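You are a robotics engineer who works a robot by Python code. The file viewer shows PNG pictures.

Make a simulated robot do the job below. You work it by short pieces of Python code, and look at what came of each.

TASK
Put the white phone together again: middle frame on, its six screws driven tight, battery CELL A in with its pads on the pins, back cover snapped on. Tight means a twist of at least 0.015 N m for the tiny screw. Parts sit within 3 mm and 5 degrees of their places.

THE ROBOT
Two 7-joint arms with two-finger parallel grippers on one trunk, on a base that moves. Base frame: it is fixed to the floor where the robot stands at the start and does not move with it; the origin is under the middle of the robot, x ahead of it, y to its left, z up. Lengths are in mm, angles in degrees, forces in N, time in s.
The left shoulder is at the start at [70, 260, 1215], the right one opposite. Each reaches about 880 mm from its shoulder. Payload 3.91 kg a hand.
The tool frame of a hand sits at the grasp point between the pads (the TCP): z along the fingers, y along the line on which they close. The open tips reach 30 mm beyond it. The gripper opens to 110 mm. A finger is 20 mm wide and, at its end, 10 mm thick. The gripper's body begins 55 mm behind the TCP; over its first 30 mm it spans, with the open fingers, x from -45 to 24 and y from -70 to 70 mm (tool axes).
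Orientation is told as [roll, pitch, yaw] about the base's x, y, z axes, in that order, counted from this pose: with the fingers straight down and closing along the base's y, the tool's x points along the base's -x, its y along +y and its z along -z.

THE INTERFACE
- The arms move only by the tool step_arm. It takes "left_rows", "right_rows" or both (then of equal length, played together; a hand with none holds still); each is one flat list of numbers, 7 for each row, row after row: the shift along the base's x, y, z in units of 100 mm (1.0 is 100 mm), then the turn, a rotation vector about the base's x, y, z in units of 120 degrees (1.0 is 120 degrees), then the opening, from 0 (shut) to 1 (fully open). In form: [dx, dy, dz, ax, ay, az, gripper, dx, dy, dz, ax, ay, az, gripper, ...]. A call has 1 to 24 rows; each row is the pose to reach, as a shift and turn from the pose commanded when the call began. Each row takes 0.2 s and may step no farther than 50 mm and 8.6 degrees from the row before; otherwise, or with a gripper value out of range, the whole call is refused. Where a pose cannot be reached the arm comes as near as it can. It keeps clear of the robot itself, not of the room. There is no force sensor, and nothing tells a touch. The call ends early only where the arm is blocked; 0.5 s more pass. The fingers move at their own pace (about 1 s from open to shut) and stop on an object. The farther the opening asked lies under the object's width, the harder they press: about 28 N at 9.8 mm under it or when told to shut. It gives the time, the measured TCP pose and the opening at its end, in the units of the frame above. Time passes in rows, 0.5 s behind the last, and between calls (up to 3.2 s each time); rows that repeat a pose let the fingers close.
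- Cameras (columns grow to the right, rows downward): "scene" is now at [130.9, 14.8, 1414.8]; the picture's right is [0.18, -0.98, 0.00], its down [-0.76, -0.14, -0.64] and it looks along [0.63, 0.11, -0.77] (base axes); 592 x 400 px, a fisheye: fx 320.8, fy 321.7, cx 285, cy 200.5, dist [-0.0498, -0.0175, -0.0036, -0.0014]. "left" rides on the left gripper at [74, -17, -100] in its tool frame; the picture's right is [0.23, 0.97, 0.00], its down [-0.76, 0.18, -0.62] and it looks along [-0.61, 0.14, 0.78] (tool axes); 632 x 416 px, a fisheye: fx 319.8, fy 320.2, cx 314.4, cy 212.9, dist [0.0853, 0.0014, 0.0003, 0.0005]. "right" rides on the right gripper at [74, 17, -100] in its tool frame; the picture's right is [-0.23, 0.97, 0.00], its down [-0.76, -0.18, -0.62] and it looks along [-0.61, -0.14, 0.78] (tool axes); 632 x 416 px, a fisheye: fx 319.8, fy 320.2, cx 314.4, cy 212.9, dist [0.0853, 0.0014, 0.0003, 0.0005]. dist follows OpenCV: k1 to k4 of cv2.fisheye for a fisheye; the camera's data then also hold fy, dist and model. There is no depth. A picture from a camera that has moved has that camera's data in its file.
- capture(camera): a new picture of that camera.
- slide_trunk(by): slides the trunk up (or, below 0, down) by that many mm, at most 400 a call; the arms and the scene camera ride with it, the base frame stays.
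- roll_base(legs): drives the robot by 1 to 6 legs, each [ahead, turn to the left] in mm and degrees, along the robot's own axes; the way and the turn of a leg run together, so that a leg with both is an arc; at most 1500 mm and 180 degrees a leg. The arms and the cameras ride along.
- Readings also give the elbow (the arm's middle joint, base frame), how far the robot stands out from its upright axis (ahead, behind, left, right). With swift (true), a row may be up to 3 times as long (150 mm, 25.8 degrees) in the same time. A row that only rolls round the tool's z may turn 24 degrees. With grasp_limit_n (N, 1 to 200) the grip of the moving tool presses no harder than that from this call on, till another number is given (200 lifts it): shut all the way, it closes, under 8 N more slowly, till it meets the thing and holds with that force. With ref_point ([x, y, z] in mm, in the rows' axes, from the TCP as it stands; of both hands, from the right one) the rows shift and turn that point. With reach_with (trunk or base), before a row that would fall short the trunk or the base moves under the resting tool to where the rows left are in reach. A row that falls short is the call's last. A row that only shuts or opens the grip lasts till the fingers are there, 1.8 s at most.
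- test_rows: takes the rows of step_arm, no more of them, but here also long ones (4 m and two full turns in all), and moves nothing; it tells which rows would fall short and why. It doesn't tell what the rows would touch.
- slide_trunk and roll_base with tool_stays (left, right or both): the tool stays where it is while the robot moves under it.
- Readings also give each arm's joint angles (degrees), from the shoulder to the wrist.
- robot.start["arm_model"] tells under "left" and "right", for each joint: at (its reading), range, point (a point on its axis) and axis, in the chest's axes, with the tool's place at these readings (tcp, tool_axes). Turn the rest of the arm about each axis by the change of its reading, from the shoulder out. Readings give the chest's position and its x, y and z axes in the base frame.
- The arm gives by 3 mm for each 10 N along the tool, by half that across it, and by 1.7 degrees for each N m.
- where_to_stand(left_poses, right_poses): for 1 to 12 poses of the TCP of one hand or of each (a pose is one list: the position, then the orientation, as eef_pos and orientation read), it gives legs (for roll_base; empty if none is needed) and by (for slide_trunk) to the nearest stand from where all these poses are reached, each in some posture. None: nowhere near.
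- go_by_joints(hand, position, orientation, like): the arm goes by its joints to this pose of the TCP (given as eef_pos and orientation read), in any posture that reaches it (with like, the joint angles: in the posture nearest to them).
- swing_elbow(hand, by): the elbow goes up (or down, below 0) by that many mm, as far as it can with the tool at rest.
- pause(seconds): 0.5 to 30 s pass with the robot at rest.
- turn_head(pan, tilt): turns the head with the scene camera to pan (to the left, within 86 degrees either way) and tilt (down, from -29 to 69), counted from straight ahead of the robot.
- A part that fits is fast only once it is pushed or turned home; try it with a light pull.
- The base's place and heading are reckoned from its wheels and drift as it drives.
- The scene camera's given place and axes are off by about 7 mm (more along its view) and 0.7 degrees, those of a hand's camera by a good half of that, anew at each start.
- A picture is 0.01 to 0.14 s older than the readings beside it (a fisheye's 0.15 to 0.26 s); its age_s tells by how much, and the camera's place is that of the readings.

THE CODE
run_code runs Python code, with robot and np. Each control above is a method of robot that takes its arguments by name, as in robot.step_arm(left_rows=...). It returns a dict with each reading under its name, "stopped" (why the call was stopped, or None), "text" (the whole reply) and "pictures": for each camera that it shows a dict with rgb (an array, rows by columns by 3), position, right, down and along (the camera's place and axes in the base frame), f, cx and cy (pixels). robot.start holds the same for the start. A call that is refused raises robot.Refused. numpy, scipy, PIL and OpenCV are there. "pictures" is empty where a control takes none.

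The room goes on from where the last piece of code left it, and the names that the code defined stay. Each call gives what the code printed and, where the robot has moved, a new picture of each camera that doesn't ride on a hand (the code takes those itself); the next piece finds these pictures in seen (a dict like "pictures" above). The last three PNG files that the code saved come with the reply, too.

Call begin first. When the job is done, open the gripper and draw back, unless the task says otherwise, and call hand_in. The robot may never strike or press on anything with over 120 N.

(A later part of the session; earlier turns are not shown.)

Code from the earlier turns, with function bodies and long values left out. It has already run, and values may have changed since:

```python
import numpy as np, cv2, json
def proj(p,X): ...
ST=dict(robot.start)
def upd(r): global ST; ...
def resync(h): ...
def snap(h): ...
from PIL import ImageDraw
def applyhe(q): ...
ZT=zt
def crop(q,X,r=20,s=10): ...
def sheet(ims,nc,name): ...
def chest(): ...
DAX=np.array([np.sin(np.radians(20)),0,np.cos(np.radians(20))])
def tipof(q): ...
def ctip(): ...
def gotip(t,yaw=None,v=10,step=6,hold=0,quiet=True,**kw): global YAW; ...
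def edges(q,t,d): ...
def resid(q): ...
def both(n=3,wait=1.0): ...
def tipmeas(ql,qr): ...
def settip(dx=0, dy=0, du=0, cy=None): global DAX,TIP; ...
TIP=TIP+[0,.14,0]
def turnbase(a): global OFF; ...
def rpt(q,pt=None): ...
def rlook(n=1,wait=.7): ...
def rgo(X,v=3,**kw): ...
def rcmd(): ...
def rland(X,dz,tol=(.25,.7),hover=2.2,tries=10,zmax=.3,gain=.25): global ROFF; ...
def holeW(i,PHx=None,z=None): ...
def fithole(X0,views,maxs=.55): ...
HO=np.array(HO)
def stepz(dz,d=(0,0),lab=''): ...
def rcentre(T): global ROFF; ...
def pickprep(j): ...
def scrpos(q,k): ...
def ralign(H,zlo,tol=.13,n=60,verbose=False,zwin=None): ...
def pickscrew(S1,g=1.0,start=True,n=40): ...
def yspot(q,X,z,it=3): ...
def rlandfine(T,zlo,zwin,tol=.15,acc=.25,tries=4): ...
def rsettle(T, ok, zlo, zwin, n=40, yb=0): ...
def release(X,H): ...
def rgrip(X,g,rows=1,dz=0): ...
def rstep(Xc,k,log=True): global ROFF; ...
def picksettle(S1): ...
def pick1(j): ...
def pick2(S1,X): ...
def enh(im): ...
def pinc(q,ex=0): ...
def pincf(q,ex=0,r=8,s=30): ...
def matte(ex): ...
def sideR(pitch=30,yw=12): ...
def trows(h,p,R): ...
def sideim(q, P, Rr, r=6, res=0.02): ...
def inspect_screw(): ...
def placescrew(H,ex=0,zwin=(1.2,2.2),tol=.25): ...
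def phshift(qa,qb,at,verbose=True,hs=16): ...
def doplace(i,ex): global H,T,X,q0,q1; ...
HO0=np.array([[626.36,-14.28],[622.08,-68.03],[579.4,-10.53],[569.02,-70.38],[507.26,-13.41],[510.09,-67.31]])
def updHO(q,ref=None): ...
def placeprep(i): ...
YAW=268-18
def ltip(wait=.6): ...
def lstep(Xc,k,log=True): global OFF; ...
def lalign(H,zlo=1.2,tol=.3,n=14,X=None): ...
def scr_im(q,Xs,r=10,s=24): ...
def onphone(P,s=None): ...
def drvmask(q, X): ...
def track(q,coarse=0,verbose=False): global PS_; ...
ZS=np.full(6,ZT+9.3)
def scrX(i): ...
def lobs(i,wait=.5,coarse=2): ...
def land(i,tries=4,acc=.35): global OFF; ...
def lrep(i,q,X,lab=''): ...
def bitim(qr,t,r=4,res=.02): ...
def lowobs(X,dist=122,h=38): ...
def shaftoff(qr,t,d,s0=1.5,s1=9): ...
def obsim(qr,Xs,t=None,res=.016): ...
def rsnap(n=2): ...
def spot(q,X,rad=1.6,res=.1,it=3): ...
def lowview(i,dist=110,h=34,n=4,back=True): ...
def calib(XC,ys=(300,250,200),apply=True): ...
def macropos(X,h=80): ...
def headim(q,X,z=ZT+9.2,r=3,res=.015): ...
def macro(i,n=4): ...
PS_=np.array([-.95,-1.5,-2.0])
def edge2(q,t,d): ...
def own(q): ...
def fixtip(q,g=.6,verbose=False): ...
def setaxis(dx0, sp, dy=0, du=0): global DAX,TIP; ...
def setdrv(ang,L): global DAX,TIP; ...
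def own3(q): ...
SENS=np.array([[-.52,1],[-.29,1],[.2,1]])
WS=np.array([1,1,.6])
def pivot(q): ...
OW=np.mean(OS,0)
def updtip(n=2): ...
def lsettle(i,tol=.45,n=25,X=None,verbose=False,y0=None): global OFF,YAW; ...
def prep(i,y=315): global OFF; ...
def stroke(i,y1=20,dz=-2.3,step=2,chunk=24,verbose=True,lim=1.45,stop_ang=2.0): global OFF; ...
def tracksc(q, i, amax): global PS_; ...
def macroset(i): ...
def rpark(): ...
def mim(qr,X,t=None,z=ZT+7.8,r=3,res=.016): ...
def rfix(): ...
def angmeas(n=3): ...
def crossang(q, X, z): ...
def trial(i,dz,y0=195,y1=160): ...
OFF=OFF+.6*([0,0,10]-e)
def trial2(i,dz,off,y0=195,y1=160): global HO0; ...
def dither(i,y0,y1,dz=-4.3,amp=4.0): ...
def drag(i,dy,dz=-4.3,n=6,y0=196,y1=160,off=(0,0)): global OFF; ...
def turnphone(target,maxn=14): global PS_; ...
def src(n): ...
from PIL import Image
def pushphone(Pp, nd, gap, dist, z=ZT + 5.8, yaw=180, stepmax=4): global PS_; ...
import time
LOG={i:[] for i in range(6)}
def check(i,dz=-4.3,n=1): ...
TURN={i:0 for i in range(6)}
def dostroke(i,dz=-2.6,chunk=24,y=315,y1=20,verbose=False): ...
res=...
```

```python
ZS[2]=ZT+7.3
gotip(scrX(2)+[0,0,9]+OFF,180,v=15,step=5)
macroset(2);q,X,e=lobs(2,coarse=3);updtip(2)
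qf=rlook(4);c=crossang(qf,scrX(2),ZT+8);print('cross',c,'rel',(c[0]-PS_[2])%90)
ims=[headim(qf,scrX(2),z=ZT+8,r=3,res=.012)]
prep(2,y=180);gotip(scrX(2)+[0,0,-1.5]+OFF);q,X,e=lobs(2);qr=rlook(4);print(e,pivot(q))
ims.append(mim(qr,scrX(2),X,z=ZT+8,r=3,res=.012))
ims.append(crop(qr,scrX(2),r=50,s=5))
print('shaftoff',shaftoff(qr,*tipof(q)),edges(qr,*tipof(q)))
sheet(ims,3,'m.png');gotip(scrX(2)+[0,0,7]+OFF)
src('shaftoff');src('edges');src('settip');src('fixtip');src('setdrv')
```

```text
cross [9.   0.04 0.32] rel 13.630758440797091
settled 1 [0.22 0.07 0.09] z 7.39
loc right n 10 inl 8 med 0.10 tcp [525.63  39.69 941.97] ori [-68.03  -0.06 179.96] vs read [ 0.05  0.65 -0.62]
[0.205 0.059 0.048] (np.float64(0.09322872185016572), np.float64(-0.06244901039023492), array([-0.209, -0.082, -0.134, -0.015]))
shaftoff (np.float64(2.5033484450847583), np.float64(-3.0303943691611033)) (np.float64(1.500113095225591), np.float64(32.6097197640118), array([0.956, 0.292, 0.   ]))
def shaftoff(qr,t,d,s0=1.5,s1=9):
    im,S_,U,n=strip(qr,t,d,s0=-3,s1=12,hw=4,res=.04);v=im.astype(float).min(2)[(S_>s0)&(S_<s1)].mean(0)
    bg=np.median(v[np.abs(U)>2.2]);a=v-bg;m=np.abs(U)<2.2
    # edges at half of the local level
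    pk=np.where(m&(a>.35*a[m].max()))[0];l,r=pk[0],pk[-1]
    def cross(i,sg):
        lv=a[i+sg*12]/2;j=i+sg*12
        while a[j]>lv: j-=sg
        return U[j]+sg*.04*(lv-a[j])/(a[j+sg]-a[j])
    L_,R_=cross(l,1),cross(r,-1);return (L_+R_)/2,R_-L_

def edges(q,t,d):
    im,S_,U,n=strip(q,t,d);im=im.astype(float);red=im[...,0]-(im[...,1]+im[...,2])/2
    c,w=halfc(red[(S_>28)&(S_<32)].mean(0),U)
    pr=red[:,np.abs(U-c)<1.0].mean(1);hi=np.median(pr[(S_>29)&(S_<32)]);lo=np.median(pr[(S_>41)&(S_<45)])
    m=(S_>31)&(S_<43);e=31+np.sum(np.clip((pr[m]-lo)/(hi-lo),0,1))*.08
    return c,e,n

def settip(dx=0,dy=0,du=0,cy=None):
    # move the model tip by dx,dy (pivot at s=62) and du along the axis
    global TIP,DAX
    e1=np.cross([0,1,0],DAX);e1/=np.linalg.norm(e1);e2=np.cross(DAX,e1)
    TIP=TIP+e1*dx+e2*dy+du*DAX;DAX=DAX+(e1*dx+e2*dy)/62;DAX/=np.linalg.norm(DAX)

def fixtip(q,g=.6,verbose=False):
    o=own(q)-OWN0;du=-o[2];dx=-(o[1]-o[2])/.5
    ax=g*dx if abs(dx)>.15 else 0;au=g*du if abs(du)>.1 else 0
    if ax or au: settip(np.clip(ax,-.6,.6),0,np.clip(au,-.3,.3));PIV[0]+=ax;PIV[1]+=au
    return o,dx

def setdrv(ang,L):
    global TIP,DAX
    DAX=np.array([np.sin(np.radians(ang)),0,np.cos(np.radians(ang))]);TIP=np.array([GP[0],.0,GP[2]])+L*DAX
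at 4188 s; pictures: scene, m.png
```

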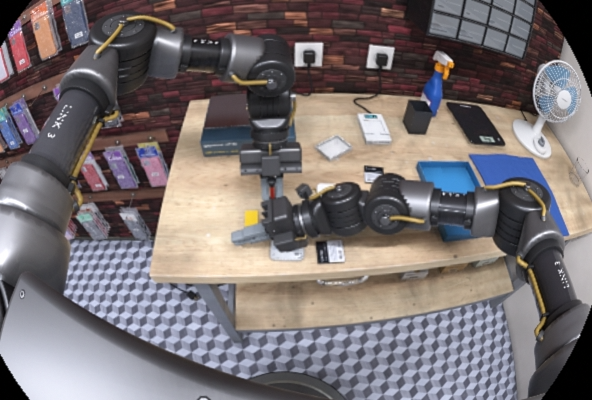

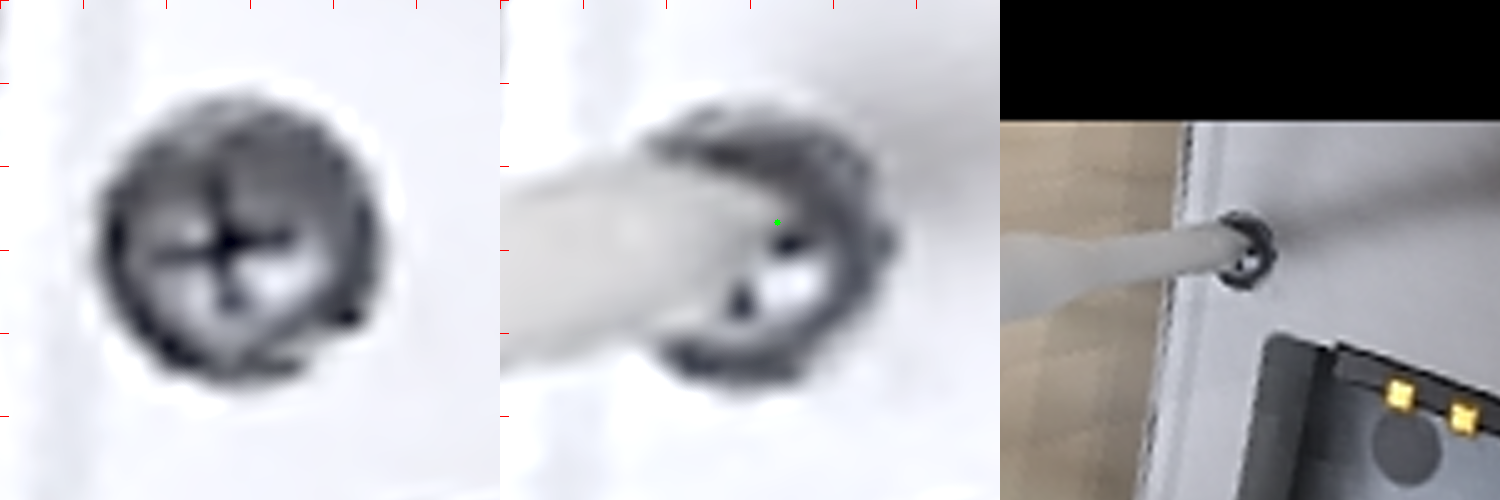

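```python
rpark()
def dostroke(i,dz=-2.6,chunk=24,y=315,y1=20,verbose=False,lim=1.7):
    t0=time.time()
    prep(i,y=y);ya=YAW;L,res=stroke(i,y1=y1,chunk=chunk,dz=dz,verbose=verbose,lim=lim);L=np.array(L);TURN[i]+=ya-YAW;LOG[i].append(L)
    if len(L)>=8: ZS[i]=ZT+np.median(L[-8:,3])
    print('  Px',np.round(L[:,1],1).tolist());print('  Py',np.round(L[:,2],1).tolist());print('  z ',np.round(L[:,3],1).tolist())
    print('screw',i,res,'turn',TURN[i],'ZS %.2f'%(ZS[i]-ZT),'PS',PS_.round(1),'YAW',YAW,'wall %.0f'%(time.time()-t0));return L,res
L,res=dostroke(2,dz=-2.8)
if res=='done':
    L,res=dostroke(2,dz=-3.8,y1=110)
    check(2,dz=-4.8)
```

```text
tip updated 0.22 -0.04 angle 27.3
settled 5 [-0.07 -0.08 -0.27] z 7.03
screw 2 done turned 297 z med 7.13 ang -4.98 -> -4.99 piv 0.01
  Px [-0.0, 0.3, 0.1, 0.7, 0.9, 0.6, 0.7, 0.7, 0.8, 0.9, 0.6, 0.1, -0.2, -0.2]
  Py [0.3, 0.1, 0.5, 0.4, 0.4, 0.4, 0.3, 0.6, 0.2, 0.9, 0.4, 0.1, 0.7, 0.6]
  z  [7.0, 6.9, 6.9, 7.2, 7.2, 7.1, 7.2, 7.1, 7.3, 7.3, 7.2, 7.1, 7.0, 6.9]
screw 2 done turn 1692 ZS 7.15 PS [ 2.6  0.9 -5. ] YAW 20 wall 131
tip updated 0.35 -0.04 angle 27.7
settled 1 [-0.   -0.24 -0.23] z 6.92
track [ 2.63  0.79 -5.23] n 4 res 0.65
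screw 2 done turned 205 z med 6.80 ang -5.08 -> -5.15 piv -0.93
  Px [-0.3, -0.7, -0.6, -0.6, -0.1, -0.0, -0.1, -0.1, 0.1, 0.1]
  Py [0.3, 0.4, 0.5, 1.1, 1.0, 1.0, 0.9, 1.2, 0.8, 1.0]
  z  [6.8, 6.6, 6.7, 7.0, 7.0, 6.8, 6.7, 6.7, 6.9, 7.0]
screw 2 done turn 1897 ZS 6.86 PS [ 2.5  1.2 -5.1] YAW 110 wall 87
cross [61.   -0.24  0.56] rel 66.3
tip updated -0.91 -0.12 angle 26.8
settled 1 [ 0.23  0.26 -0.13] z 6.73
dz -4.8 twist 35 P [[0.1, 0.41], [0.12, 0.09], [-0.24, 0.1]] cross [61.   -0.16  0.64] rel 66.32906852033017
at 4318 s; pictures: scene, m.png
```

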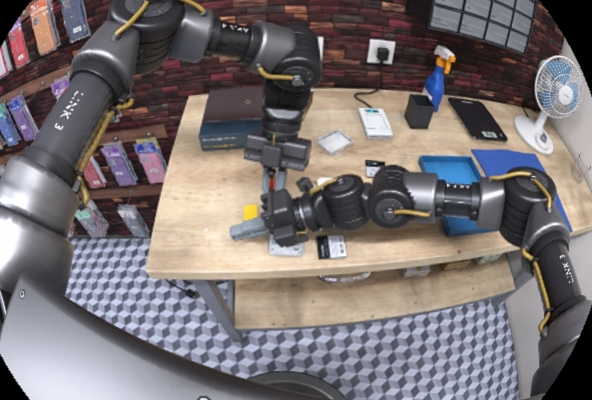

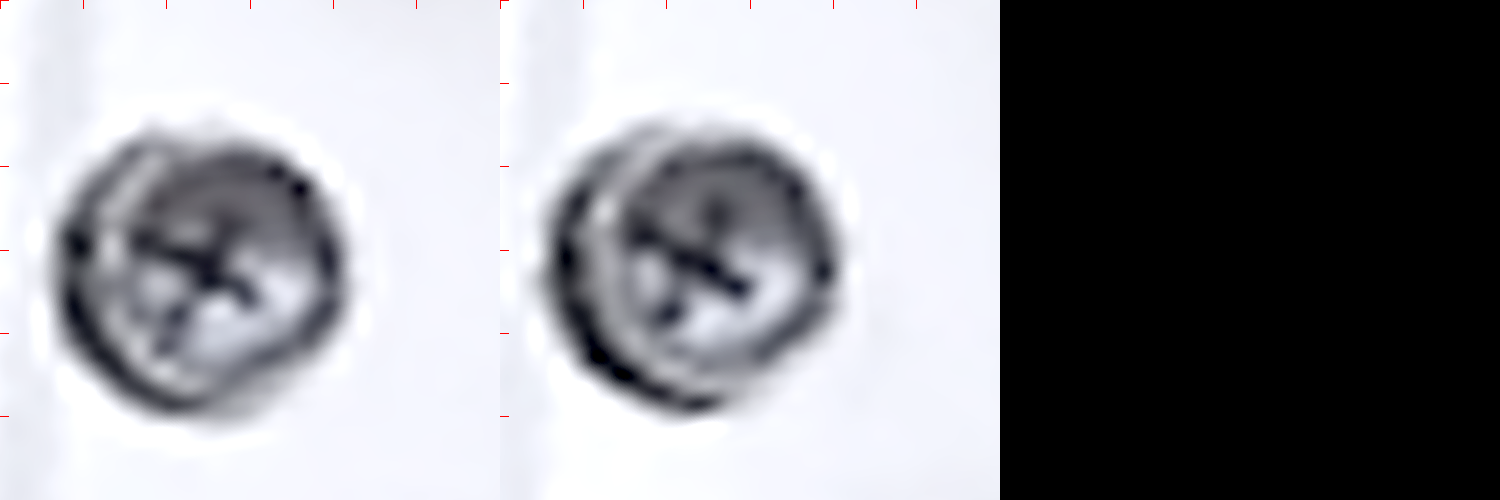

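```python
qf=trial(2,-4.8)
rpark()
for j in (3,4,5): ZS[j]=ZT+8.5
gotip(ctip()+[0,0,6]);gotip(scrX(3)+[0,0,14]+OFF,250,v=20,step=4)
L,res=dostroke(3,dz=-2.5,chunk=18)
if res=='done': L,res=dostroke(3)
```

```text
settled 1 [-0.06 -0.05 -0.2 ] z 6.66
dz -4.8 twist 35 P [[-0.26, 0.38], [0.01, 0.53], [0.05, 0.59]] cross [61.    0.    0.68] rel 66.43316327582946
tip updated -0.19 -0.09 angle 26.6
settled 5 [-0.31  0.14 -0.29] z 8.21
track [ 2.    1.21 -5.97] n 5 res 0.51
screw 3 done turned 292 z med 8.14 ang -5.51 -> -6.12 piv -0.15
  Px [0.3, 1.0, 0.6, 0.7, 0.9, 1.0, 0.6, 0.7, 0.4, 0.4, 0.6, 0.8, 0.9, 0.6, 0.2, -0.2, 0.0, -0.1]
  Py [0.2, 0.9, 0.5, 0.6, 0.4, 0.2, 0.7, 0.3, 0.2, 0.4, 0.3, 0.1, 0.1, 0.1, 0.0, 0.0, 0.3, 0.2]
  z  [8.2, 8.1, 8.0, 8.0, 8.4, 8.3, 8.2, 8.1, 8.1, 8.1, 8.2, 8.2, 8.4, 8.3, 8.2, 8.1, 8.1, 8.1]
screw 3 done turn 292 ZS 8.19 PS [ 2.2  1.4 -6.1] YAW 20 wall 136
tip updated -0.1 -0.15 angle 26.5
settled 1 [ 0.05  0.39 -0.26] z 7.93
track: lost
track [ 1.74  1.38 -6.03] n 6 res 0.52
track [ 1.78  1.69 -6.15] n 5 res 0.53
screw 3 done turned 295 z med 7.77 ang -6.01 -> -6.56 piv -0.58
  Px [0.3, 0.0, -0.0, 0.9, 1.1, 0.6, 0.4, 0.4, 0.5, 0.7, 0.8, 0.2, -0.4, -0.6]
  Py [0.5, 0.4, 0.4, 1.0, 0.5, 0.7, 0.3, 0.5, 0.4, 0.4, 0.2, 0.2, 0.5, 0.5]
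  z  [7.9, 7.8, 7.8, 7.5, 7.9, 7.9, 7.8, 7.7, 7.8, 8.1, 8.2, 7.7, 7.7, 7.5]
screw 3 done turn 587 ZS 7.75 PS [ 2.1  2.  -6.6] YAW 20 wall 114
at 4459 s; pictures: scene
```

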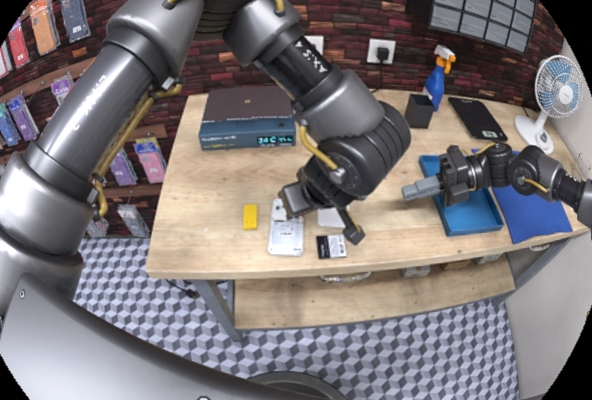

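```python
for k in range(3):
    L,res=dostroke(3,dz=-2.7)
    if res!='done': break
q,X=ltip();Image.fromarray(q['rgb']).resize((1264,832),Image.BICUBIC).save('l.png');print(TIP,DAX,ST['left_width'])
```

```text
tip updated -0.27 -0.14 angle 26.2
settled 1 [ 0.03  0.35 -0.15] z 7.61
screw 3 done turned 295 z med 7.45 ang -6.38 -> -6.78 piv -0.12
  Px [0.1, -0.3, -0.4, -0.2, 0.6, 0.9, 0.3, 0.8, 0.7, 1.0, 0.6, 0.3, -0.0, 0.1]
  Py [0.7, 0.3, 0.8, 0.5, 0.3, 0.7, 0.5, 0.6, 0.7, 0.6, 0.4, 0.3, 0.5, 0.3]
  z  [7.5, 7.5, 7.3, 7.2, 7.4, 7.5, 7.4, 7.5, 7.5, 7.8, 7.6, 7.4, 7.3, 7.3]
screw 3 done turn 882 ZS 7.45 PS [ 2.   2.3 -6.8] YAW 20 wall 132
settled 5 [ 0.03  0.07 -0.08] z 7.36
screw 3 done turned 295 z med 7.05 ang -6.59 -> -7.10 piv -0.77
  Px [0.3, 0.2, -0.2, -0.1, 0.1, 0.3, 0.0, 0.4, 0.4, 0.9, 0.1, -0.3, -0.8, -0.6]
  Py [0.5, 0.2, 0.4, 0.5, 0.5, 0.6, 0.6, 0.6, 0.6, 0.6, 0.2, 0.3, 0.6, 0.5]
  z  [7.3, 7.0, 6.9, 7.0, 7.2, 7.2, 7.1, 7.2, 7.0, 7.4, 7.3, 7.0, 6.9, 6.9]
screw 3 done turn 1177 ZS 7.05 PS [ 2.1  2.5 -7.1] YAW 20 wall 139
tip updated -0.66 -0.29 angle 25.5
settled 13 [ 0.02  0.2  -0.3 ] z 6.75
screw 3 off turned 72 z med 6.58 ang -7.04 -> -6.97 piv 0.41
  Px [0.0, -0.0, 0.5, 1.0]
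  Py [0.5, 0.5, 0.7, 1.4]
  z  [6.7, 6.6, 6.5, 5.3]
screw 3 off turn 1249 ZS 7.05 PS [ 1.7  2.6 -7. ] YAW 241 wall 103
[25.238  0.37  72.554] [0.431 0.    0.902] 11.3
at 4631 s; pictures: scene, l.png
```

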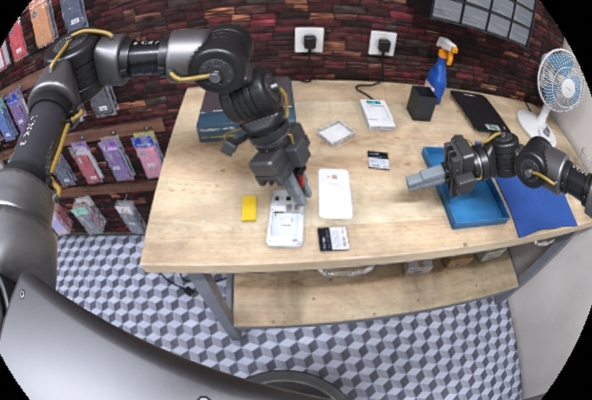

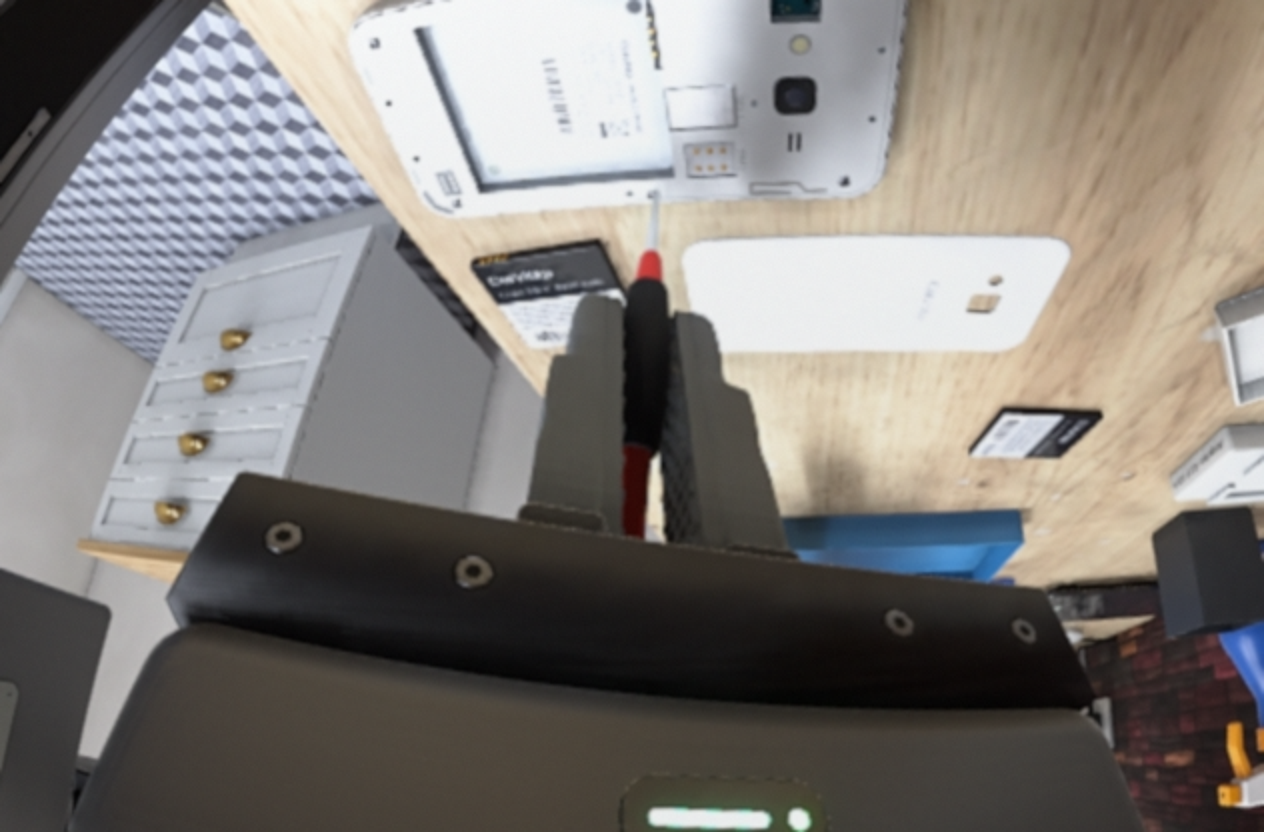

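```python
print(chest()[0])
ZS[3]=ZT+6.6
gotip(scrX(3)+[0,0,9]+OFF,180,v=15,step=5)
macroset(3);q,X,e=lobs(3,coarse=3);updtip(2)
qf=rlook(4);c=crossang(qf,scrX(3),ZT+8.3);print('cross',c,'rel',(c[0]-PS_[2])%90)
ims=[headim(qf,scrX(3),z=ZT+8,r=3,res=.012)]
prep(3,y=180);gotip(scrX(3)+[0,0,-1.5]+OFF);q,X,e=lobs(3);qr=rlook(4);print(e,pivot(q))
ims.append(mim(qr,scrX(3),X,z=ZT+8,r=3,res=.012))
ims.append(crop(qr,scrX(3),r=50,s=5))
sheet(ims,3,'m.png');gotip(scrX(3)+[0,0,7]+OFF)
t,d=tipof(q);im=Image.fromarray(qr['rgb']).resize((1264,832),Image.BICUBIC);dr=ImageDraw.Draw(im)
for s_ in range(0,60,5):
    u=proj(qr,t-s_*d)[0]*2+.5;dr.ellipse([u[0]-2,u[1]-2,u[0]+2,u[1]+2],fill=(0,255,0))
im.save('r.png')
```

```text
[  83.72     0.962 1200.575]
localize failed 7
cross [52.    1.04 -1.2 ] rel 60.21953027187831
settled 1 [-0.4  -0.02  0.23] z 6.83
localize failed 0
[-0.407 -0.013  0.238] (np.float64(0.08895015897478412), np.float64(-0.05963710874758001), array([-0.342,  0.024, -0.279,  0.119]))
at 4643 s; pictures: scene, m.png, r.png
```

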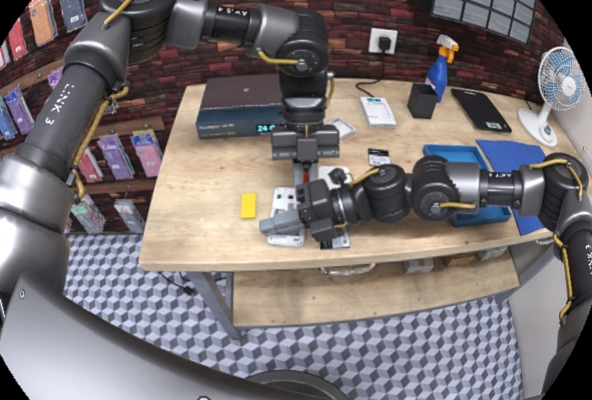

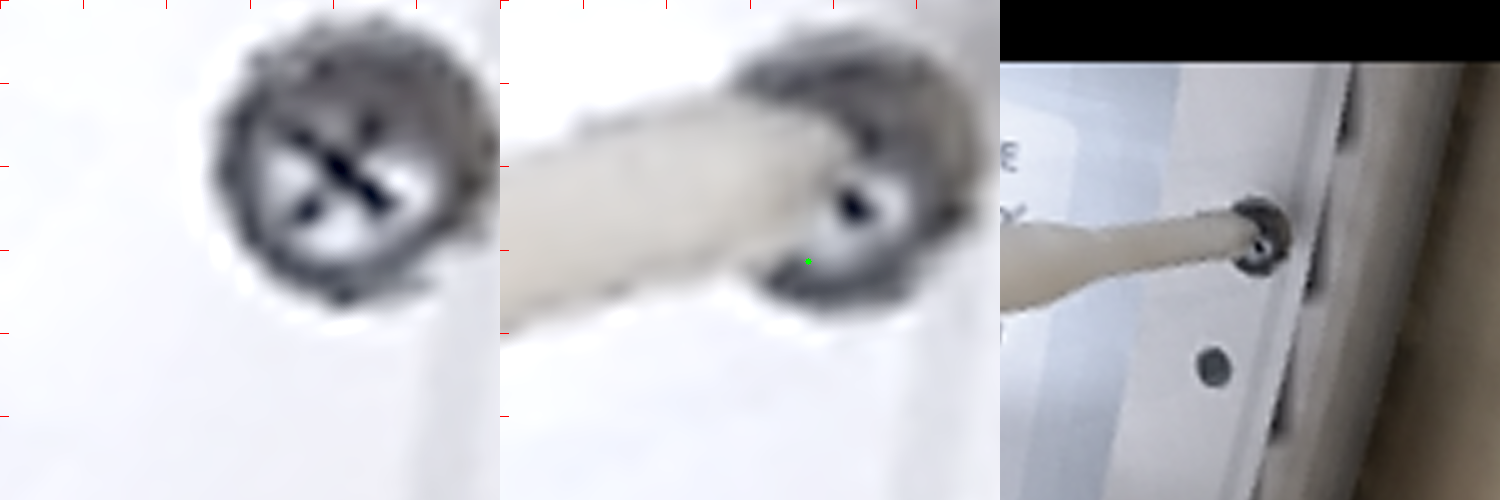

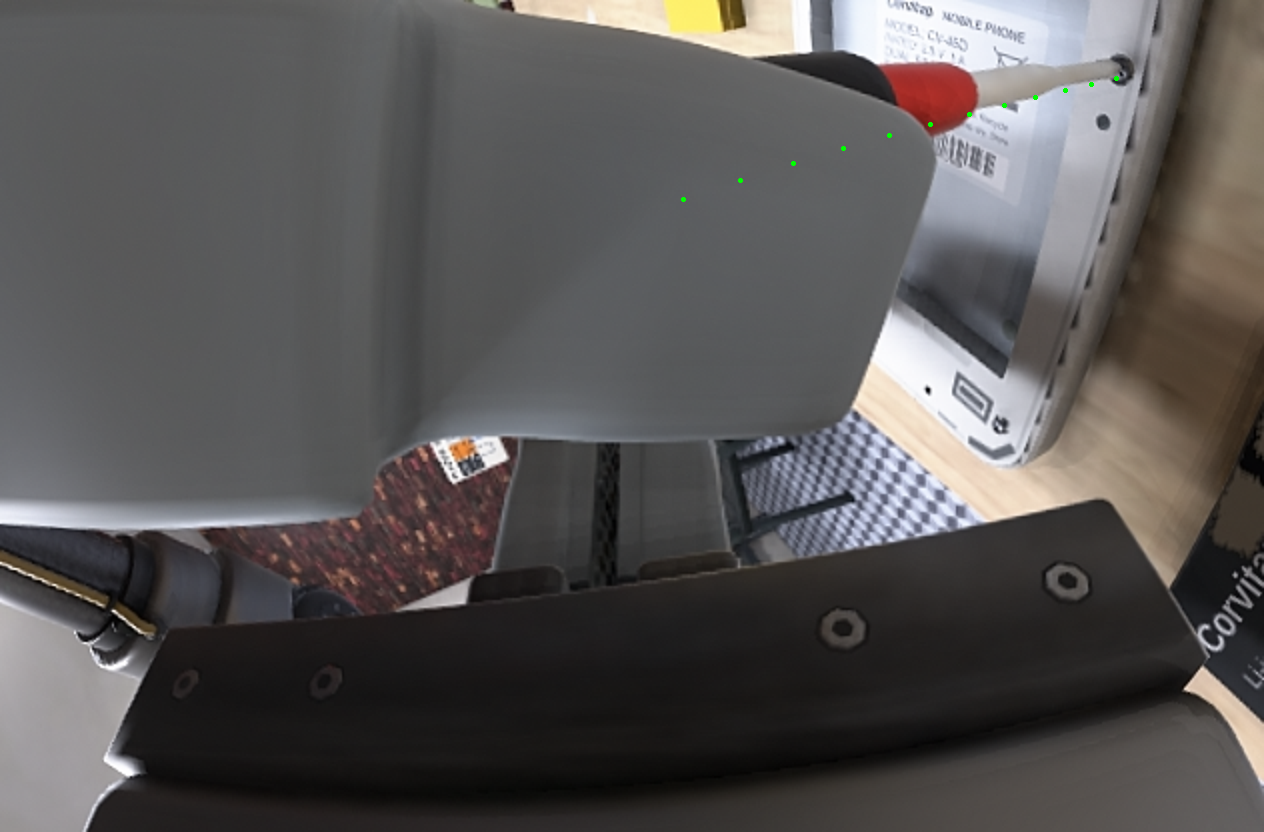

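```python
qr['position']=qr['position']+[-.96,1.26,0]
t,d=tipof(q)
def sidestrip(qr,t,d,name='st.png'):
    S=np.arange(-3,40,.04);U=np.arange(-7,7,.04);n=np.cross(d,t-qr['position']);n/=np.linalg.norm(n)
    P=t[None,None]-S[None,:,None]*d+U[:,None,None]*n;uv=proj(qr,P.reshape(-1,3)).astype(np.float32)
    im=cv2.remap(qr['rgb'],uv[:,0].reshape(P.shape[:2]),uv[:,1].reshape(P.shape[:2]),cv2.INTER_CUBIC)
    for s_ in range(0,40,2):
        for u in (-2,-1,0,1,2): cv2.circle(im,(int((s_+3)/.04),int((u+7)/.04)),2 if u==0 else 1,(0,255,0) if u==0 else (0,0,255),-1)
    print('n',n.round(2));return im
Image.fromarray(sidestrip(qr,t,d)).save('st.png')
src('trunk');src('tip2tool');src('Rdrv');print(OW,SENS,WS)
```

```text
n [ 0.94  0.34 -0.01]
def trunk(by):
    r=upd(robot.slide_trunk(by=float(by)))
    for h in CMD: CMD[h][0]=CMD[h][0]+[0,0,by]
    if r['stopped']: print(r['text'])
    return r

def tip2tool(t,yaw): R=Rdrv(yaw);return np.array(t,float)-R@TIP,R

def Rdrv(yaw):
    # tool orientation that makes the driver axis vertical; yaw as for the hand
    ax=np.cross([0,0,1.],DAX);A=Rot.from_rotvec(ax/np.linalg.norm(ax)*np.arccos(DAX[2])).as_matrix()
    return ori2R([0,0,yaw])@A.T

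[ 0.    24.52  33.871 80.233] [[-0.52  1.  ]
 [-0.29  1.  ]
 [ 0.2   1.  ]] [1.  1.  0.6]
at 4643 s; pictures: st.png
```

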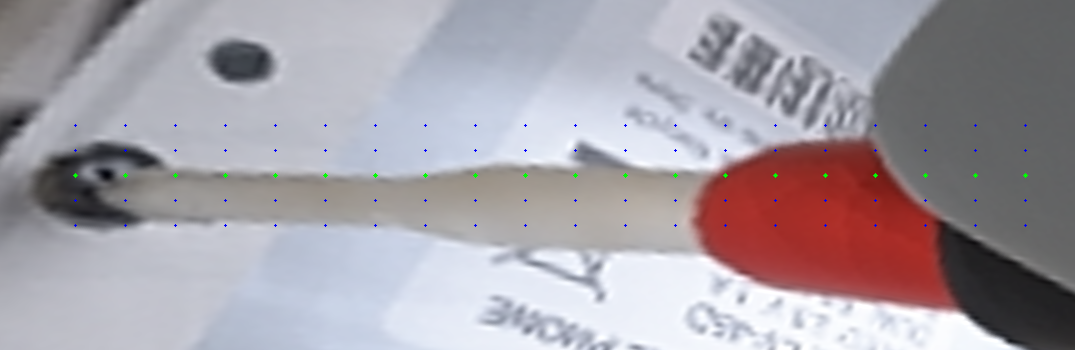

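```python
def adj(dx=0,b=0,du=0):
    # dx: tip moves, point s=57 stays; b: sideways shift of all; du: along the axis
    global TIP,DAX
    e1=np.cross([0,1,0],DAX);e1/=np.linalg.norm(e1)
    TIP=TIP+e1*(dx+b)+du*DAX;DAX=DAX+e1*dx/57;DAX/=np.linalg.norm(DAX)
rpark()
adj(dx=-.03*57,b=.7+.03*57,du=-1.45);print(TIP,DAX,np.degrees(np.arcsin(DAX[0])))
for j in range(6): ZS[j]=ZT+(7.75 if j<3 else 9.4)
ZS[3]=ZT+8.3
gotip(scrX(3)+[0,0,14]+OFF,250,v=10,step=4)
r=upd(robot.slide_trunk(by=55,tool_stays='both'));print(r['stopped'],chest()[0]);resync('left');resync('right')
gotip(scrX(3)+[0,0,7]+OFF,315,v=10,step=4)
qs=[ltip(.5)[0] for k in range(4)]
O=np.array([own3(q) for q in qs]);print(O.round(2),OW)
T0,D0=TIP.copy(),DAX.copy();J=[]
for kw in (dict(dx=.5),dict(b=.5),dict(du=.5)):
    adj(**kw);J.append((np.mean([own3(q) for q in qs],0)-O.mean(0))/.5);TIP,DAX=T0.copy(),D0.copy()
print(np.round(J,2))
```

```text
[25.244  0.37  70.944] [0.404 0.    0.915] 23.809240933925203
None [  82.184    0.228 1244.475]
[[-0.06 24.28 33.52 80.22]
 [-0.06 24.27 33.52 80.34]
 [-0.05 24.29 33.51 80.3 ]
 [-0.07 24.25 33.51 80.3 ]] [ 0.    24.52  33.871 80.233]
[[ 0.08  0.5   0.36 -0.2 ]
 [ 0.16  0.88  0.87  0.48]
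 [-0.02  0.94  1.01  0.98]]
at 4658 s; pictures: scene
```

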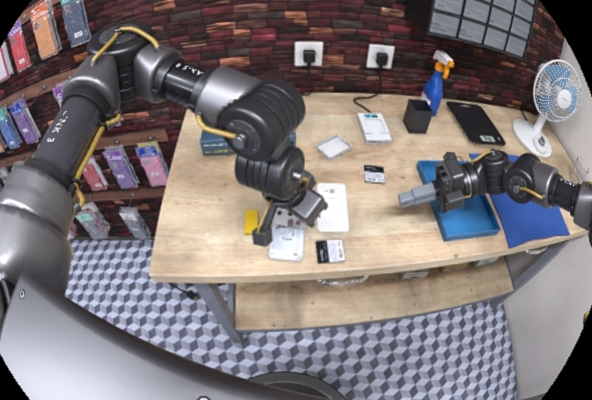

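```python
OW=O.mean(0);JJ=np.array(J)[:,1:].T
def pivot3(q):
    o=own3(q)-OW;W=np.array([1,1,.6])/.08
    x=np.linalg.lstsq(np.vstack([JJ*W[:,None],np.diag([1/1.,1/.35,1/.08])]),np.r_[-o[1:]*W,0,0,0],rcond=None)[0];return x,o
def pivot(q):
    x,o=pivot3(q);return x[0]+x[1],-x[2],o
def updtip(n=2):
    xs=[pivot3(applyhe(snap('left')))[0] for k in range(n)];x=np.mean(xs,0)
    if abs(x[0]+x[1])>.12 or abs(x[1])>.15: adj(*x);print('tip updated',x.round(2),'angle %.1f'%np.degrees(np.arcsin(DAX[0])))
L,res=dostroke(3,dz=-2.7)
if res=='done': L,res=dostroke(3,dz=-2.9)
```

```text
settled 5 [ 0.06 -0.47 -0.08] z 8.22
screw 3 done turned 293 z med 8.06 ang -8.10 -> -8.58 piv -0.62
  Px [-0.4, -0.4, -0.6, -0.6, -0.3, -0.1, -0.2, -0.0, -0.3, 0.3, 0.4, -0.2, -0.4, -0.6]
  Py [-0.3, -0.4, 0.0, 0.1, -0.2, 0.2, 0.1, 0.2, 0.1, 0.1, -0.1, -0.1, -0.1, -0.2]
  z  [8.2, 8.0, 7.9, 7.8, 8.1, 8.1, 8.1, 8.1, 8.0, 8.3, 8.5, 8.1, 7.9, 7.9]
screw 3 done turn 1542 ZS 8.06 PS [ 1.2 -0.1 -8.6] YAW 20 wall 143
tip updated [-0.5   0.13  0.01] angle 23.3
settled 7 [-0.26  0.16 -0.13] z 7.94
screw 3 done turned 295 z med 7.78 ang -8.41 -> -8.77 piv 0.51
  Px [0.3, 0.3, 0.3, 0.4, 0.5, 0.5, 0.5, 0.5, 0.5, 0.7, 0.8, 0.3, 0.2, 0.3]
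  Py [-0.3, -0.2, 0.1, 0.0, -0.1, 0.2, 0.1, 0.2, 0.2, 0.1, 0.1, 0.1, 0.1, -0.1]
  z  [7.9, 7.7, 7.7, 7.7, 7.8, 7.8, 7.8, 7.7, 7.8, 8.0, 8.0, 7.8, 7.7, 7.6]
screw 3 done turn 1837 ZS 7.78 PS [ 1.5  0.1 -8.8] YAW 20 wall 155
at 4776 s; pictures: scene
```

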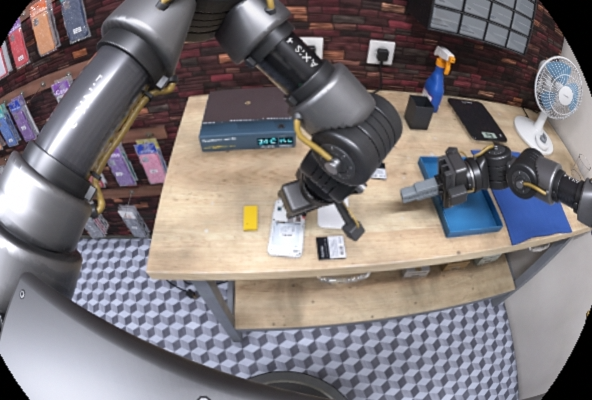

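```python
L,res=dostroke(3,dz=-4.0,y1=200)
check(3,dz=-4.8,n=1)
```

```text
tip updated [ 0.72  0.   -0.01] angle 24.0
settled 3 [-0.03 -0.35 -0.14] z 7.63
screw 3 done turned 112 z med 7.53 ang -8.78 -> -9.20 piv -0.02
  Px [-0.2, -0.3, -0.4, 0.4, 0.4, 0.6]
  Py [-0.4, -0.3, -0.0, -0.2, 0.3, 0.4]
  z  [7.6, 7.4, 7.3, 7.5, 7.6, 7.6]
screw 3 done turn 1949 ZS 7.78 PS [ 1.9 -0.1 -9.2] YAW 200 wall 83
localize failed 0
cross [58.    0.4  -0.96] rel 67.2
settled 8 [ 0.15  0.24 -0.04] z 7.73
track: few marks
localize failed 5
dz -4.8 twist 35 P [[0.19, -0.24], [-0.16, 0.35], [0.25, 0.75]] cross [59.    0.44 -0.48] rel 68.19928332949772
at 4839 s; pictures: scene, m.png
```

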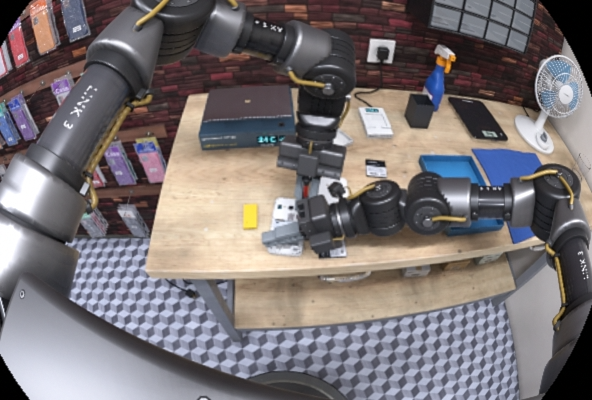

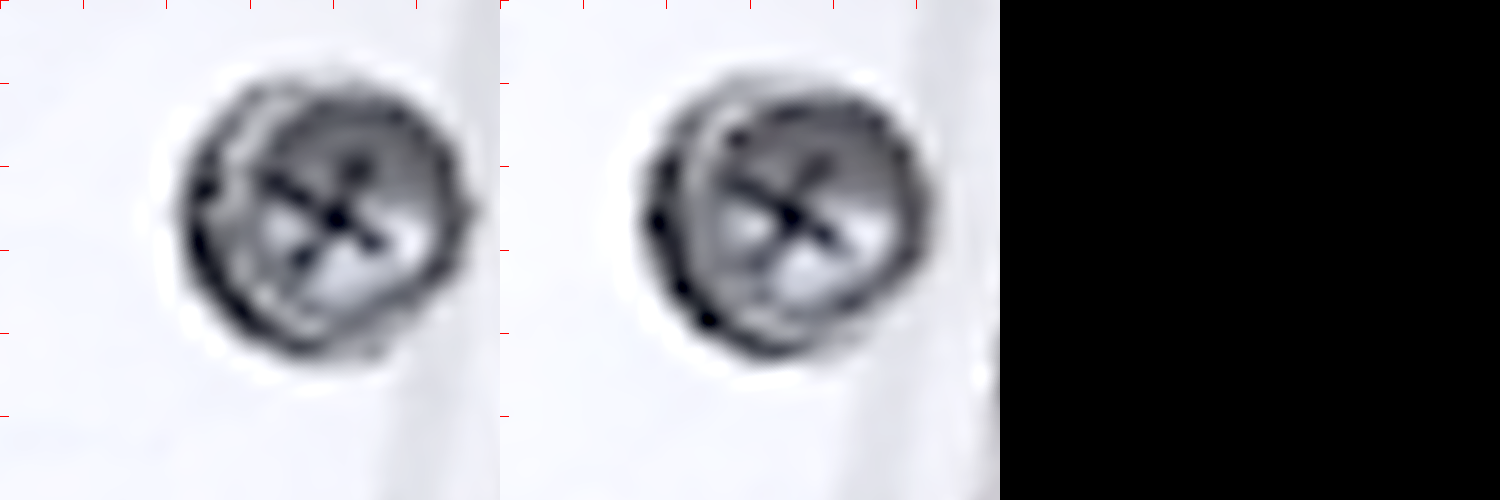

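```python
qf=trial(3,-4.8)
rpark();gotip(ctip()+[0,0,6]);q,X=ltip();track(q,3,True);updtip(2)
q=pushphone([570.5,-59],[1,0],4.5,19,stepmax=2.5)
Image.fromarray(q['rgb']).resize((1264,832),Image.BICUBIC).save('l.png')
```

```text
settled 4 [-0.33  0.23 -0.09] z 7.68
track: few marks
loc right n 12 inl 9 med 0.14 tcp [507.09 -20.74 942.72] ori [ -68.03   -0.06 -179.92] vs read [-0.08 -0.51 -0.3 ]
dz -4.8 twist 32 P [[-0.08, -0.36], [-0.53, 0.22], [-0.15, 0.55]] cross [58.    0.16 -0.84] rel 67.54001031569199
track [ 1.83 -0.6  -9.41] n 3 res 0.11
tip on phone [572.7 -59.7] z 4.7 [ 1.9 -0.6 -9.6] 3 0.2
tip on phone [575.  -59.7] z 5.3 [ 1.9 -0.6 -9.5] 4 0.1
tip on phone [575.2 -59.6] z 5.2 [ 3.6 -0.9 -9.1] 4 0.37
tip on phone [575.1 -59.6] z 4.9 [ 6.  -1.3 -8.5] 4 0.28
tip on phone [575.3 -59.6] z 5.3 [ 8.  -1.6 -8.1] 3 0.11
tip on phone [575.2 -59.7] z 5.0 [10.  -2.  -7.5] 4 0.41
tip on phone [575.4 -59.7] z 5.7 [13.  -2.5 -6.7] 3 0.28
tip on phone [575.4 -59.8] z 5.5 [14.4 -2.7 -6.4] 3 0.1
tip on phone [575.3 -59.8] z 5.2 [17.1 -3.1 -5.7] 3 0.41
tip on phone [575.1 -59.9] z 4.8 [18.2 -3.2 -5.5] 3 0.13
track [18.17 -3.15 -5.48] n 3 res 0.21
at 4877 s; pictures: scene, l.png
```

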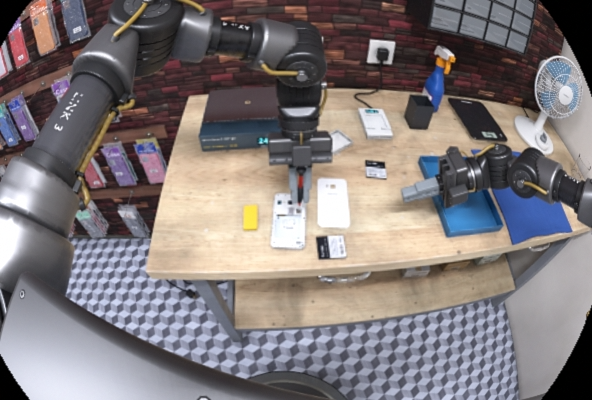

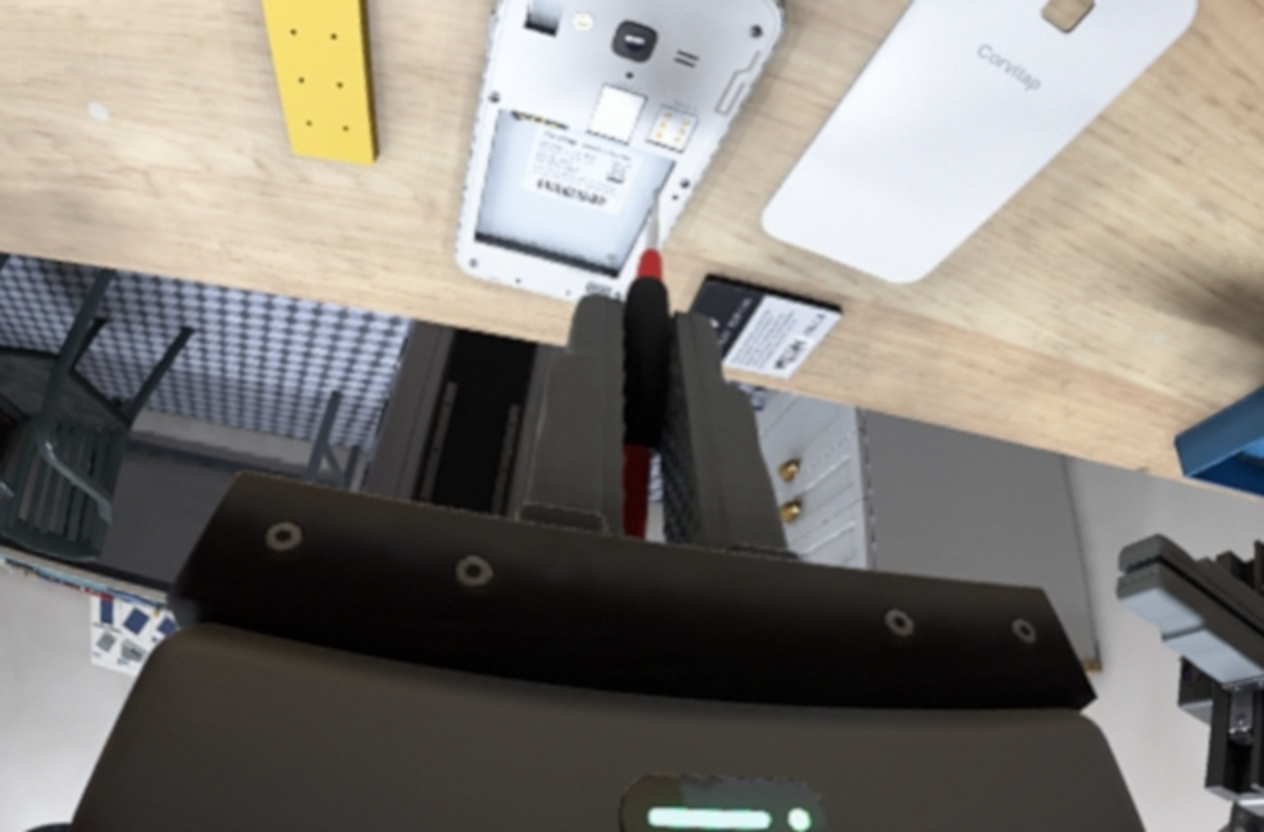

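```python
q=turnphone(0.5);HO[:,:2]=onphone(HO0);print(HO[:,:2].round(1))
gotip(scrX(4)+[0,0,12]+OFF,250,v=20,step=4)
L,res=dostroke(4,dz=-2.5,chunk=18,verbose=True)
```

```text
0 tip on phone [525.  -64.3] z 5.5 [18.  -3.9 -5.1] 3 0.15
1 tip on phone [525.1 -64.4] z 6.1 [17.6 -6.  -3.5] 3 0.1
2 tip on phone [524.4 -64.5] z 6.4 [17.1 -9.1 -1.5] 3 0.12
3 tip on phone [524.5 -64.4] z 6.5 [ 16.7 -10.8  -0. ] 3 0.09
track [ 16.7  -10.78  -0.07] n 3 res 0.13
[[643.1 -25.1]
 [638.7 -78.9]
 [596.1 -21.3]
 [585.7 -81.2]
 [524.  -24.1]
 [526.8 -78. ]]
track: lost
settled 2 [-0.27  0.27 -0.16] z 9.24
 314 hand [ 0.04 -0.11] P [ 0.17 -0.07] z 8.93 ang -0.36 piv 0.13 2 180
 296 hand [ 0.05 -0.39] P [ 0.32 -0.35] z 9.05 ang 0.06 piv 0.26 3 125
 278 hand [-0.49  0.36] P [-0.1   0.39] z 8.78 ang -0.03 piv 0.39 5 85
 260 hand [0.11 0.38] P [0.52 0.37] z 9.00 ang 0.05 piv 0.41 3 76
 242 hand [-0.31  0.32] P [0.28 0.33] z 8.91 ang 0.05 piv 0.59 5 51
 224 hand [0.08 0.18] P [0.57 0.18] z 9.01 ang -0.07 piv 0.49 6 29
 206 hand [ 0.3  -0.06] P [ 0.73 -0.03] z 9.19 ang -0.11 piv 0.43 4 47
 188 hand [ 0.25 -0.15] P [ 0.69 -0.08] z 9.06 ang -0.26 piv 0.44 3 142
 170 hand [0.37 0.07] P [0.7  0.14] z 9.05 ang -0.28 piv 0.32 3 209
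 152 hand [0.21 0.06] P [0.48 0.26] z 8.99 ang -0.56 piv 0.26 2 251
 134 hand [ 0.41 -0.09] P [0.72 0.12] z 9.02 ang -0.47 piv 0.31 2 203
 116 hand [ 0.73 -0.35] P [ 1.02 -0.09] z 9.18 ang 0.12 piv 0.29 2 157
  98 hand [ 0.75 -0.26] P [1.2 0.1] z 9.23 ang -0.09 piv 0.46 3 106
  80 hand [ 0.68 -0.41] P [ 1.12 -0.05] z 9.27 ang -0.23 piv 0.44 5 86
  62 hand [ 0.41 -0.42] P [0.77 0.01] z 8.99 ang -0.36 piv 0.36 6 73
  44 hand [ 0.16 -0.4 ] P [0.58 0.04] z 8.84 ang -0.37 piv 0.42 6 68
  26 hand [-0.13  0.44] P [0.47 0.79] z 9.03 ang -0.64 piv 0.60 4 113
  20 hand [0.01 0.52] P [0.59 0.82] z 8.99 ang -0.60 piv 0.57 4 149
screw 4 done turned 294 z med 9.02 ang -0.46 -> -0.60 piv 0.57
  Px [0.2, 0.3, -0.1, 0.5, 0.3, 0.6, 0.7, 0.7, 0.7, 0.5, 0.7, 1.0, 1.2, 1.1, 0.8, 0.6, 0.5, 0.6]
  Py [-0.1, -0.4, 0.4, 0.4, 0.3, 0.2, -0.0, -0.1, 0.1, 0.3, 0.1, -0.1, 0.1, -0.0, 0.0, 0.0, 0.8, 0.8]
  z  [8.9, 9.1, 8.8, 9.0, 8.9, 9.0, 9.2, 9.1, 9.1, 9.0, 9.0, 9.2, 9.2, 9.3, 9.0, 8.8, 9.0, 9.0]
screw 4 done turn 294 ZS 9.03 PS [ 16.9 -10.9  -0.6] YAW 20 wall 137
at 4946 s; pictures: scene
```

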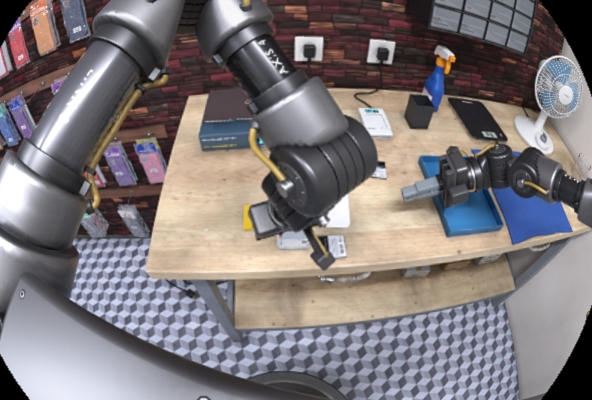

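```python
for k in range(3):
    L,res=dostroke(4,dz=-2.7)
    if res!='done': break
print(chest()[0])
```

```text
tip updated [0.42 0.15 0.01] angle 24.5
settled 7 [ 0.2   0.35 -0.16] z 8.86
screw 4 done turned 295 z med 8.83 ang -0.49 -> -1.10 piv 0.30
  Px [0.0, 0.3, 0.1, 0.5, 0.4, 0.4, 0.7, 0.6, 0.8, 1.1, 0.8, 0.6, 0.3, 0.4]
  Py [0.2, -0.4, 0.2, 0.1, 0.1, 0.0, 0.3, 0.2, -0.3, -0.2, -0.1, -0.4, -0.0, -0.1]
  z  [8.8, 8.8, 8.9, 8.7, 8.8, 8.9, 8.9, 8.8, 8.9, 9.0, 9.0, 8.7, 8.8, 8.8]
screw 4 done turn 589 ZS 8.85 PS [ 16.6 -10.9  -1.1] YAW 20 wall 153
tip updated [0.33 0.2  0.01] angle 24.8
settled 1 [-0.    0.37 -0.18] z 8.67
screw 4 done turned 295 z med 8.64 ang -1.45 -> -1.59 piv 0.28
  Px [0.2, -0.1, 0.6, 0.9, 0.9, 0.7, 0.8, 0.8, 0.7, 1.1, 1.2, 0.8, 0.9, 0.9]
  Py [0.2, 0.2, 0.5, 0.4, 0.3, 0.2, 0.3, 0.4, 0.9, 0.7, 0.7, 0.7, 0.8, 0.7]
  z  [8.5, 8.3, 8.7, 8.6, 8.7, 8.7, 8.7, 8.6, 8.7, 8.8, 8.9, 8.5, 8.6, 8.6]
screw 4 done turn 884 ZS 8.64 PS [ 16.8 -11.5  -1.6] YAW 20 wall 104
tip updated [0.42 0.09 0.  ] angle 25.2
settled 4 [ 0.11 -0.31 -0.16] z 8.48
screw 4 done turned 292 z med 8.39 ang -1.81 -> -2.04 piv -1.04
  Px [-0.3, -0.6, -0.3, -0.3, 0.1, -0.1, -0.2, -0.1, -0.2, 0.3, -0.0, -0.2, -0.3, -0.2]
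  Py [-0.0, -0.1, -0.1, 0.1, -0.1, -0.2, -0.1, -0.0, 0.2, -0.2, -0.1, -0.1, -0.3, -0.2]
  z  [8.4, 8.3, 8.4, 8.3, 8.4, 8.5, 8.4, 8.4, 8.5, 8.5, 8.6, 8.2, 8.3, 8.3]
screw 4 done turn 1176 ZS 8.40 PS [ 17.2 -12.   -2. ] YAW 20 wall 114
[  82.051    0.178 1236.475]
at 5141 s; pictures: scene
```

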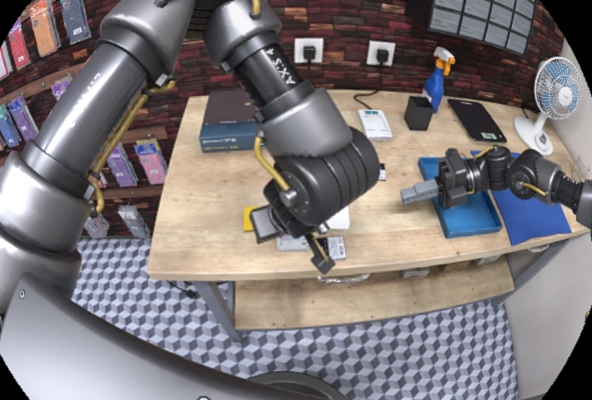

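```python
for k in range(2):
    L,res=dostroke(4,dz=-2.8)
    if res!='done': break
if res=='done':
    L,res=dostroke(4,dz=-4.0,y1=160)
print(chest()[0])
```

```text
tip updated [-0.83  0.17  0.01] angle 24.4
settled 22 [ 0.13 -0.09 -0.11] z 8.29
screw 4 done turned 295 z med 8.18 ang -1.87 -> -2.35 piv 0.24
  Px [-0.1, -0.1, 0.1, 0.1, 0.6, 0.7, 0.7, 0.5, 0.7, 0.9, 0.3, 0.1, 0.2, 0.6]
  Py [-0.0, -0.2, -0.3, 0.1, -0.2, -0.3, -0.2, -0.0, -0.1, -0.2, 0.1, 0.1, -0.0, 0.3]
  z  [8.2, 8.1, 8.3, 8.0, 8.3, 8.3, 8.2, 8.1, 8.3, 8.4, 8.3, 8.1, 8.1, 8.1]
screw 4 done turn 1471 ZS 8.18 PS [ 16.7 -12.3  -2.3] YAW 20 wall 196
tip updated [0.35 0.16 0.01] angle 24.7
settled 4 [ 0.23 -0.35  0.34] z 8.52
screw 4 done turned 293 z med 8.07 ang -2.79 -> -2.93 piv -0.13
  Px [-0.8, -0.2, 0.2, 0.2, 0.3, 0.2, 0.4, 0.4, 0.5, 0.9, 0.8, 0.3, 0.3, 0.5]
  Py [-0.1, -1.0, -0.4, -0.2, -0.2, 0.0, 0.2, 0.4, 0.3, 0.1, -0.0, -0.0, -0.0, 0.0]
  z  [8.0, 7.9, 8.1, 8.1, 8.1, 8.1, 8.1, 8.0, 8.1, 8.3, 8.2, 7.8, 8.0, 8.0]
screw 4 done turn 1764 ZS 8.03 PS [ 16.6 -12.6  -2.9] YAW 20 wall 154
tip updated [-0.32  0.22  0.02] angle 24.4
settled 8 [-0.17  0.05 -0.27] z 7.76
screw 4 done turned 155 z med 7.73 ang -3.13 -> -3.10 piv -0.28
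  Px [0.1, -0.2, -0.1, 0.5, 0.1, 0.1, 0.1, 0.1]
  Py [-0.3, -0.1, -0.1, -0.2, -0.1, -0.1, -0.2, -0.2]
  z  [7.7, 7.7, 7.7, 7.7, 7.8, 7.8, 7.7, 7.7]
screw 4 done turn 1919 ZS 7.73 PS [ 16.6 -13.2  -3.1] YAW 160 wall 125
[  82.174    0.451 1223.975]
at 5345 s; pictures: scene
```

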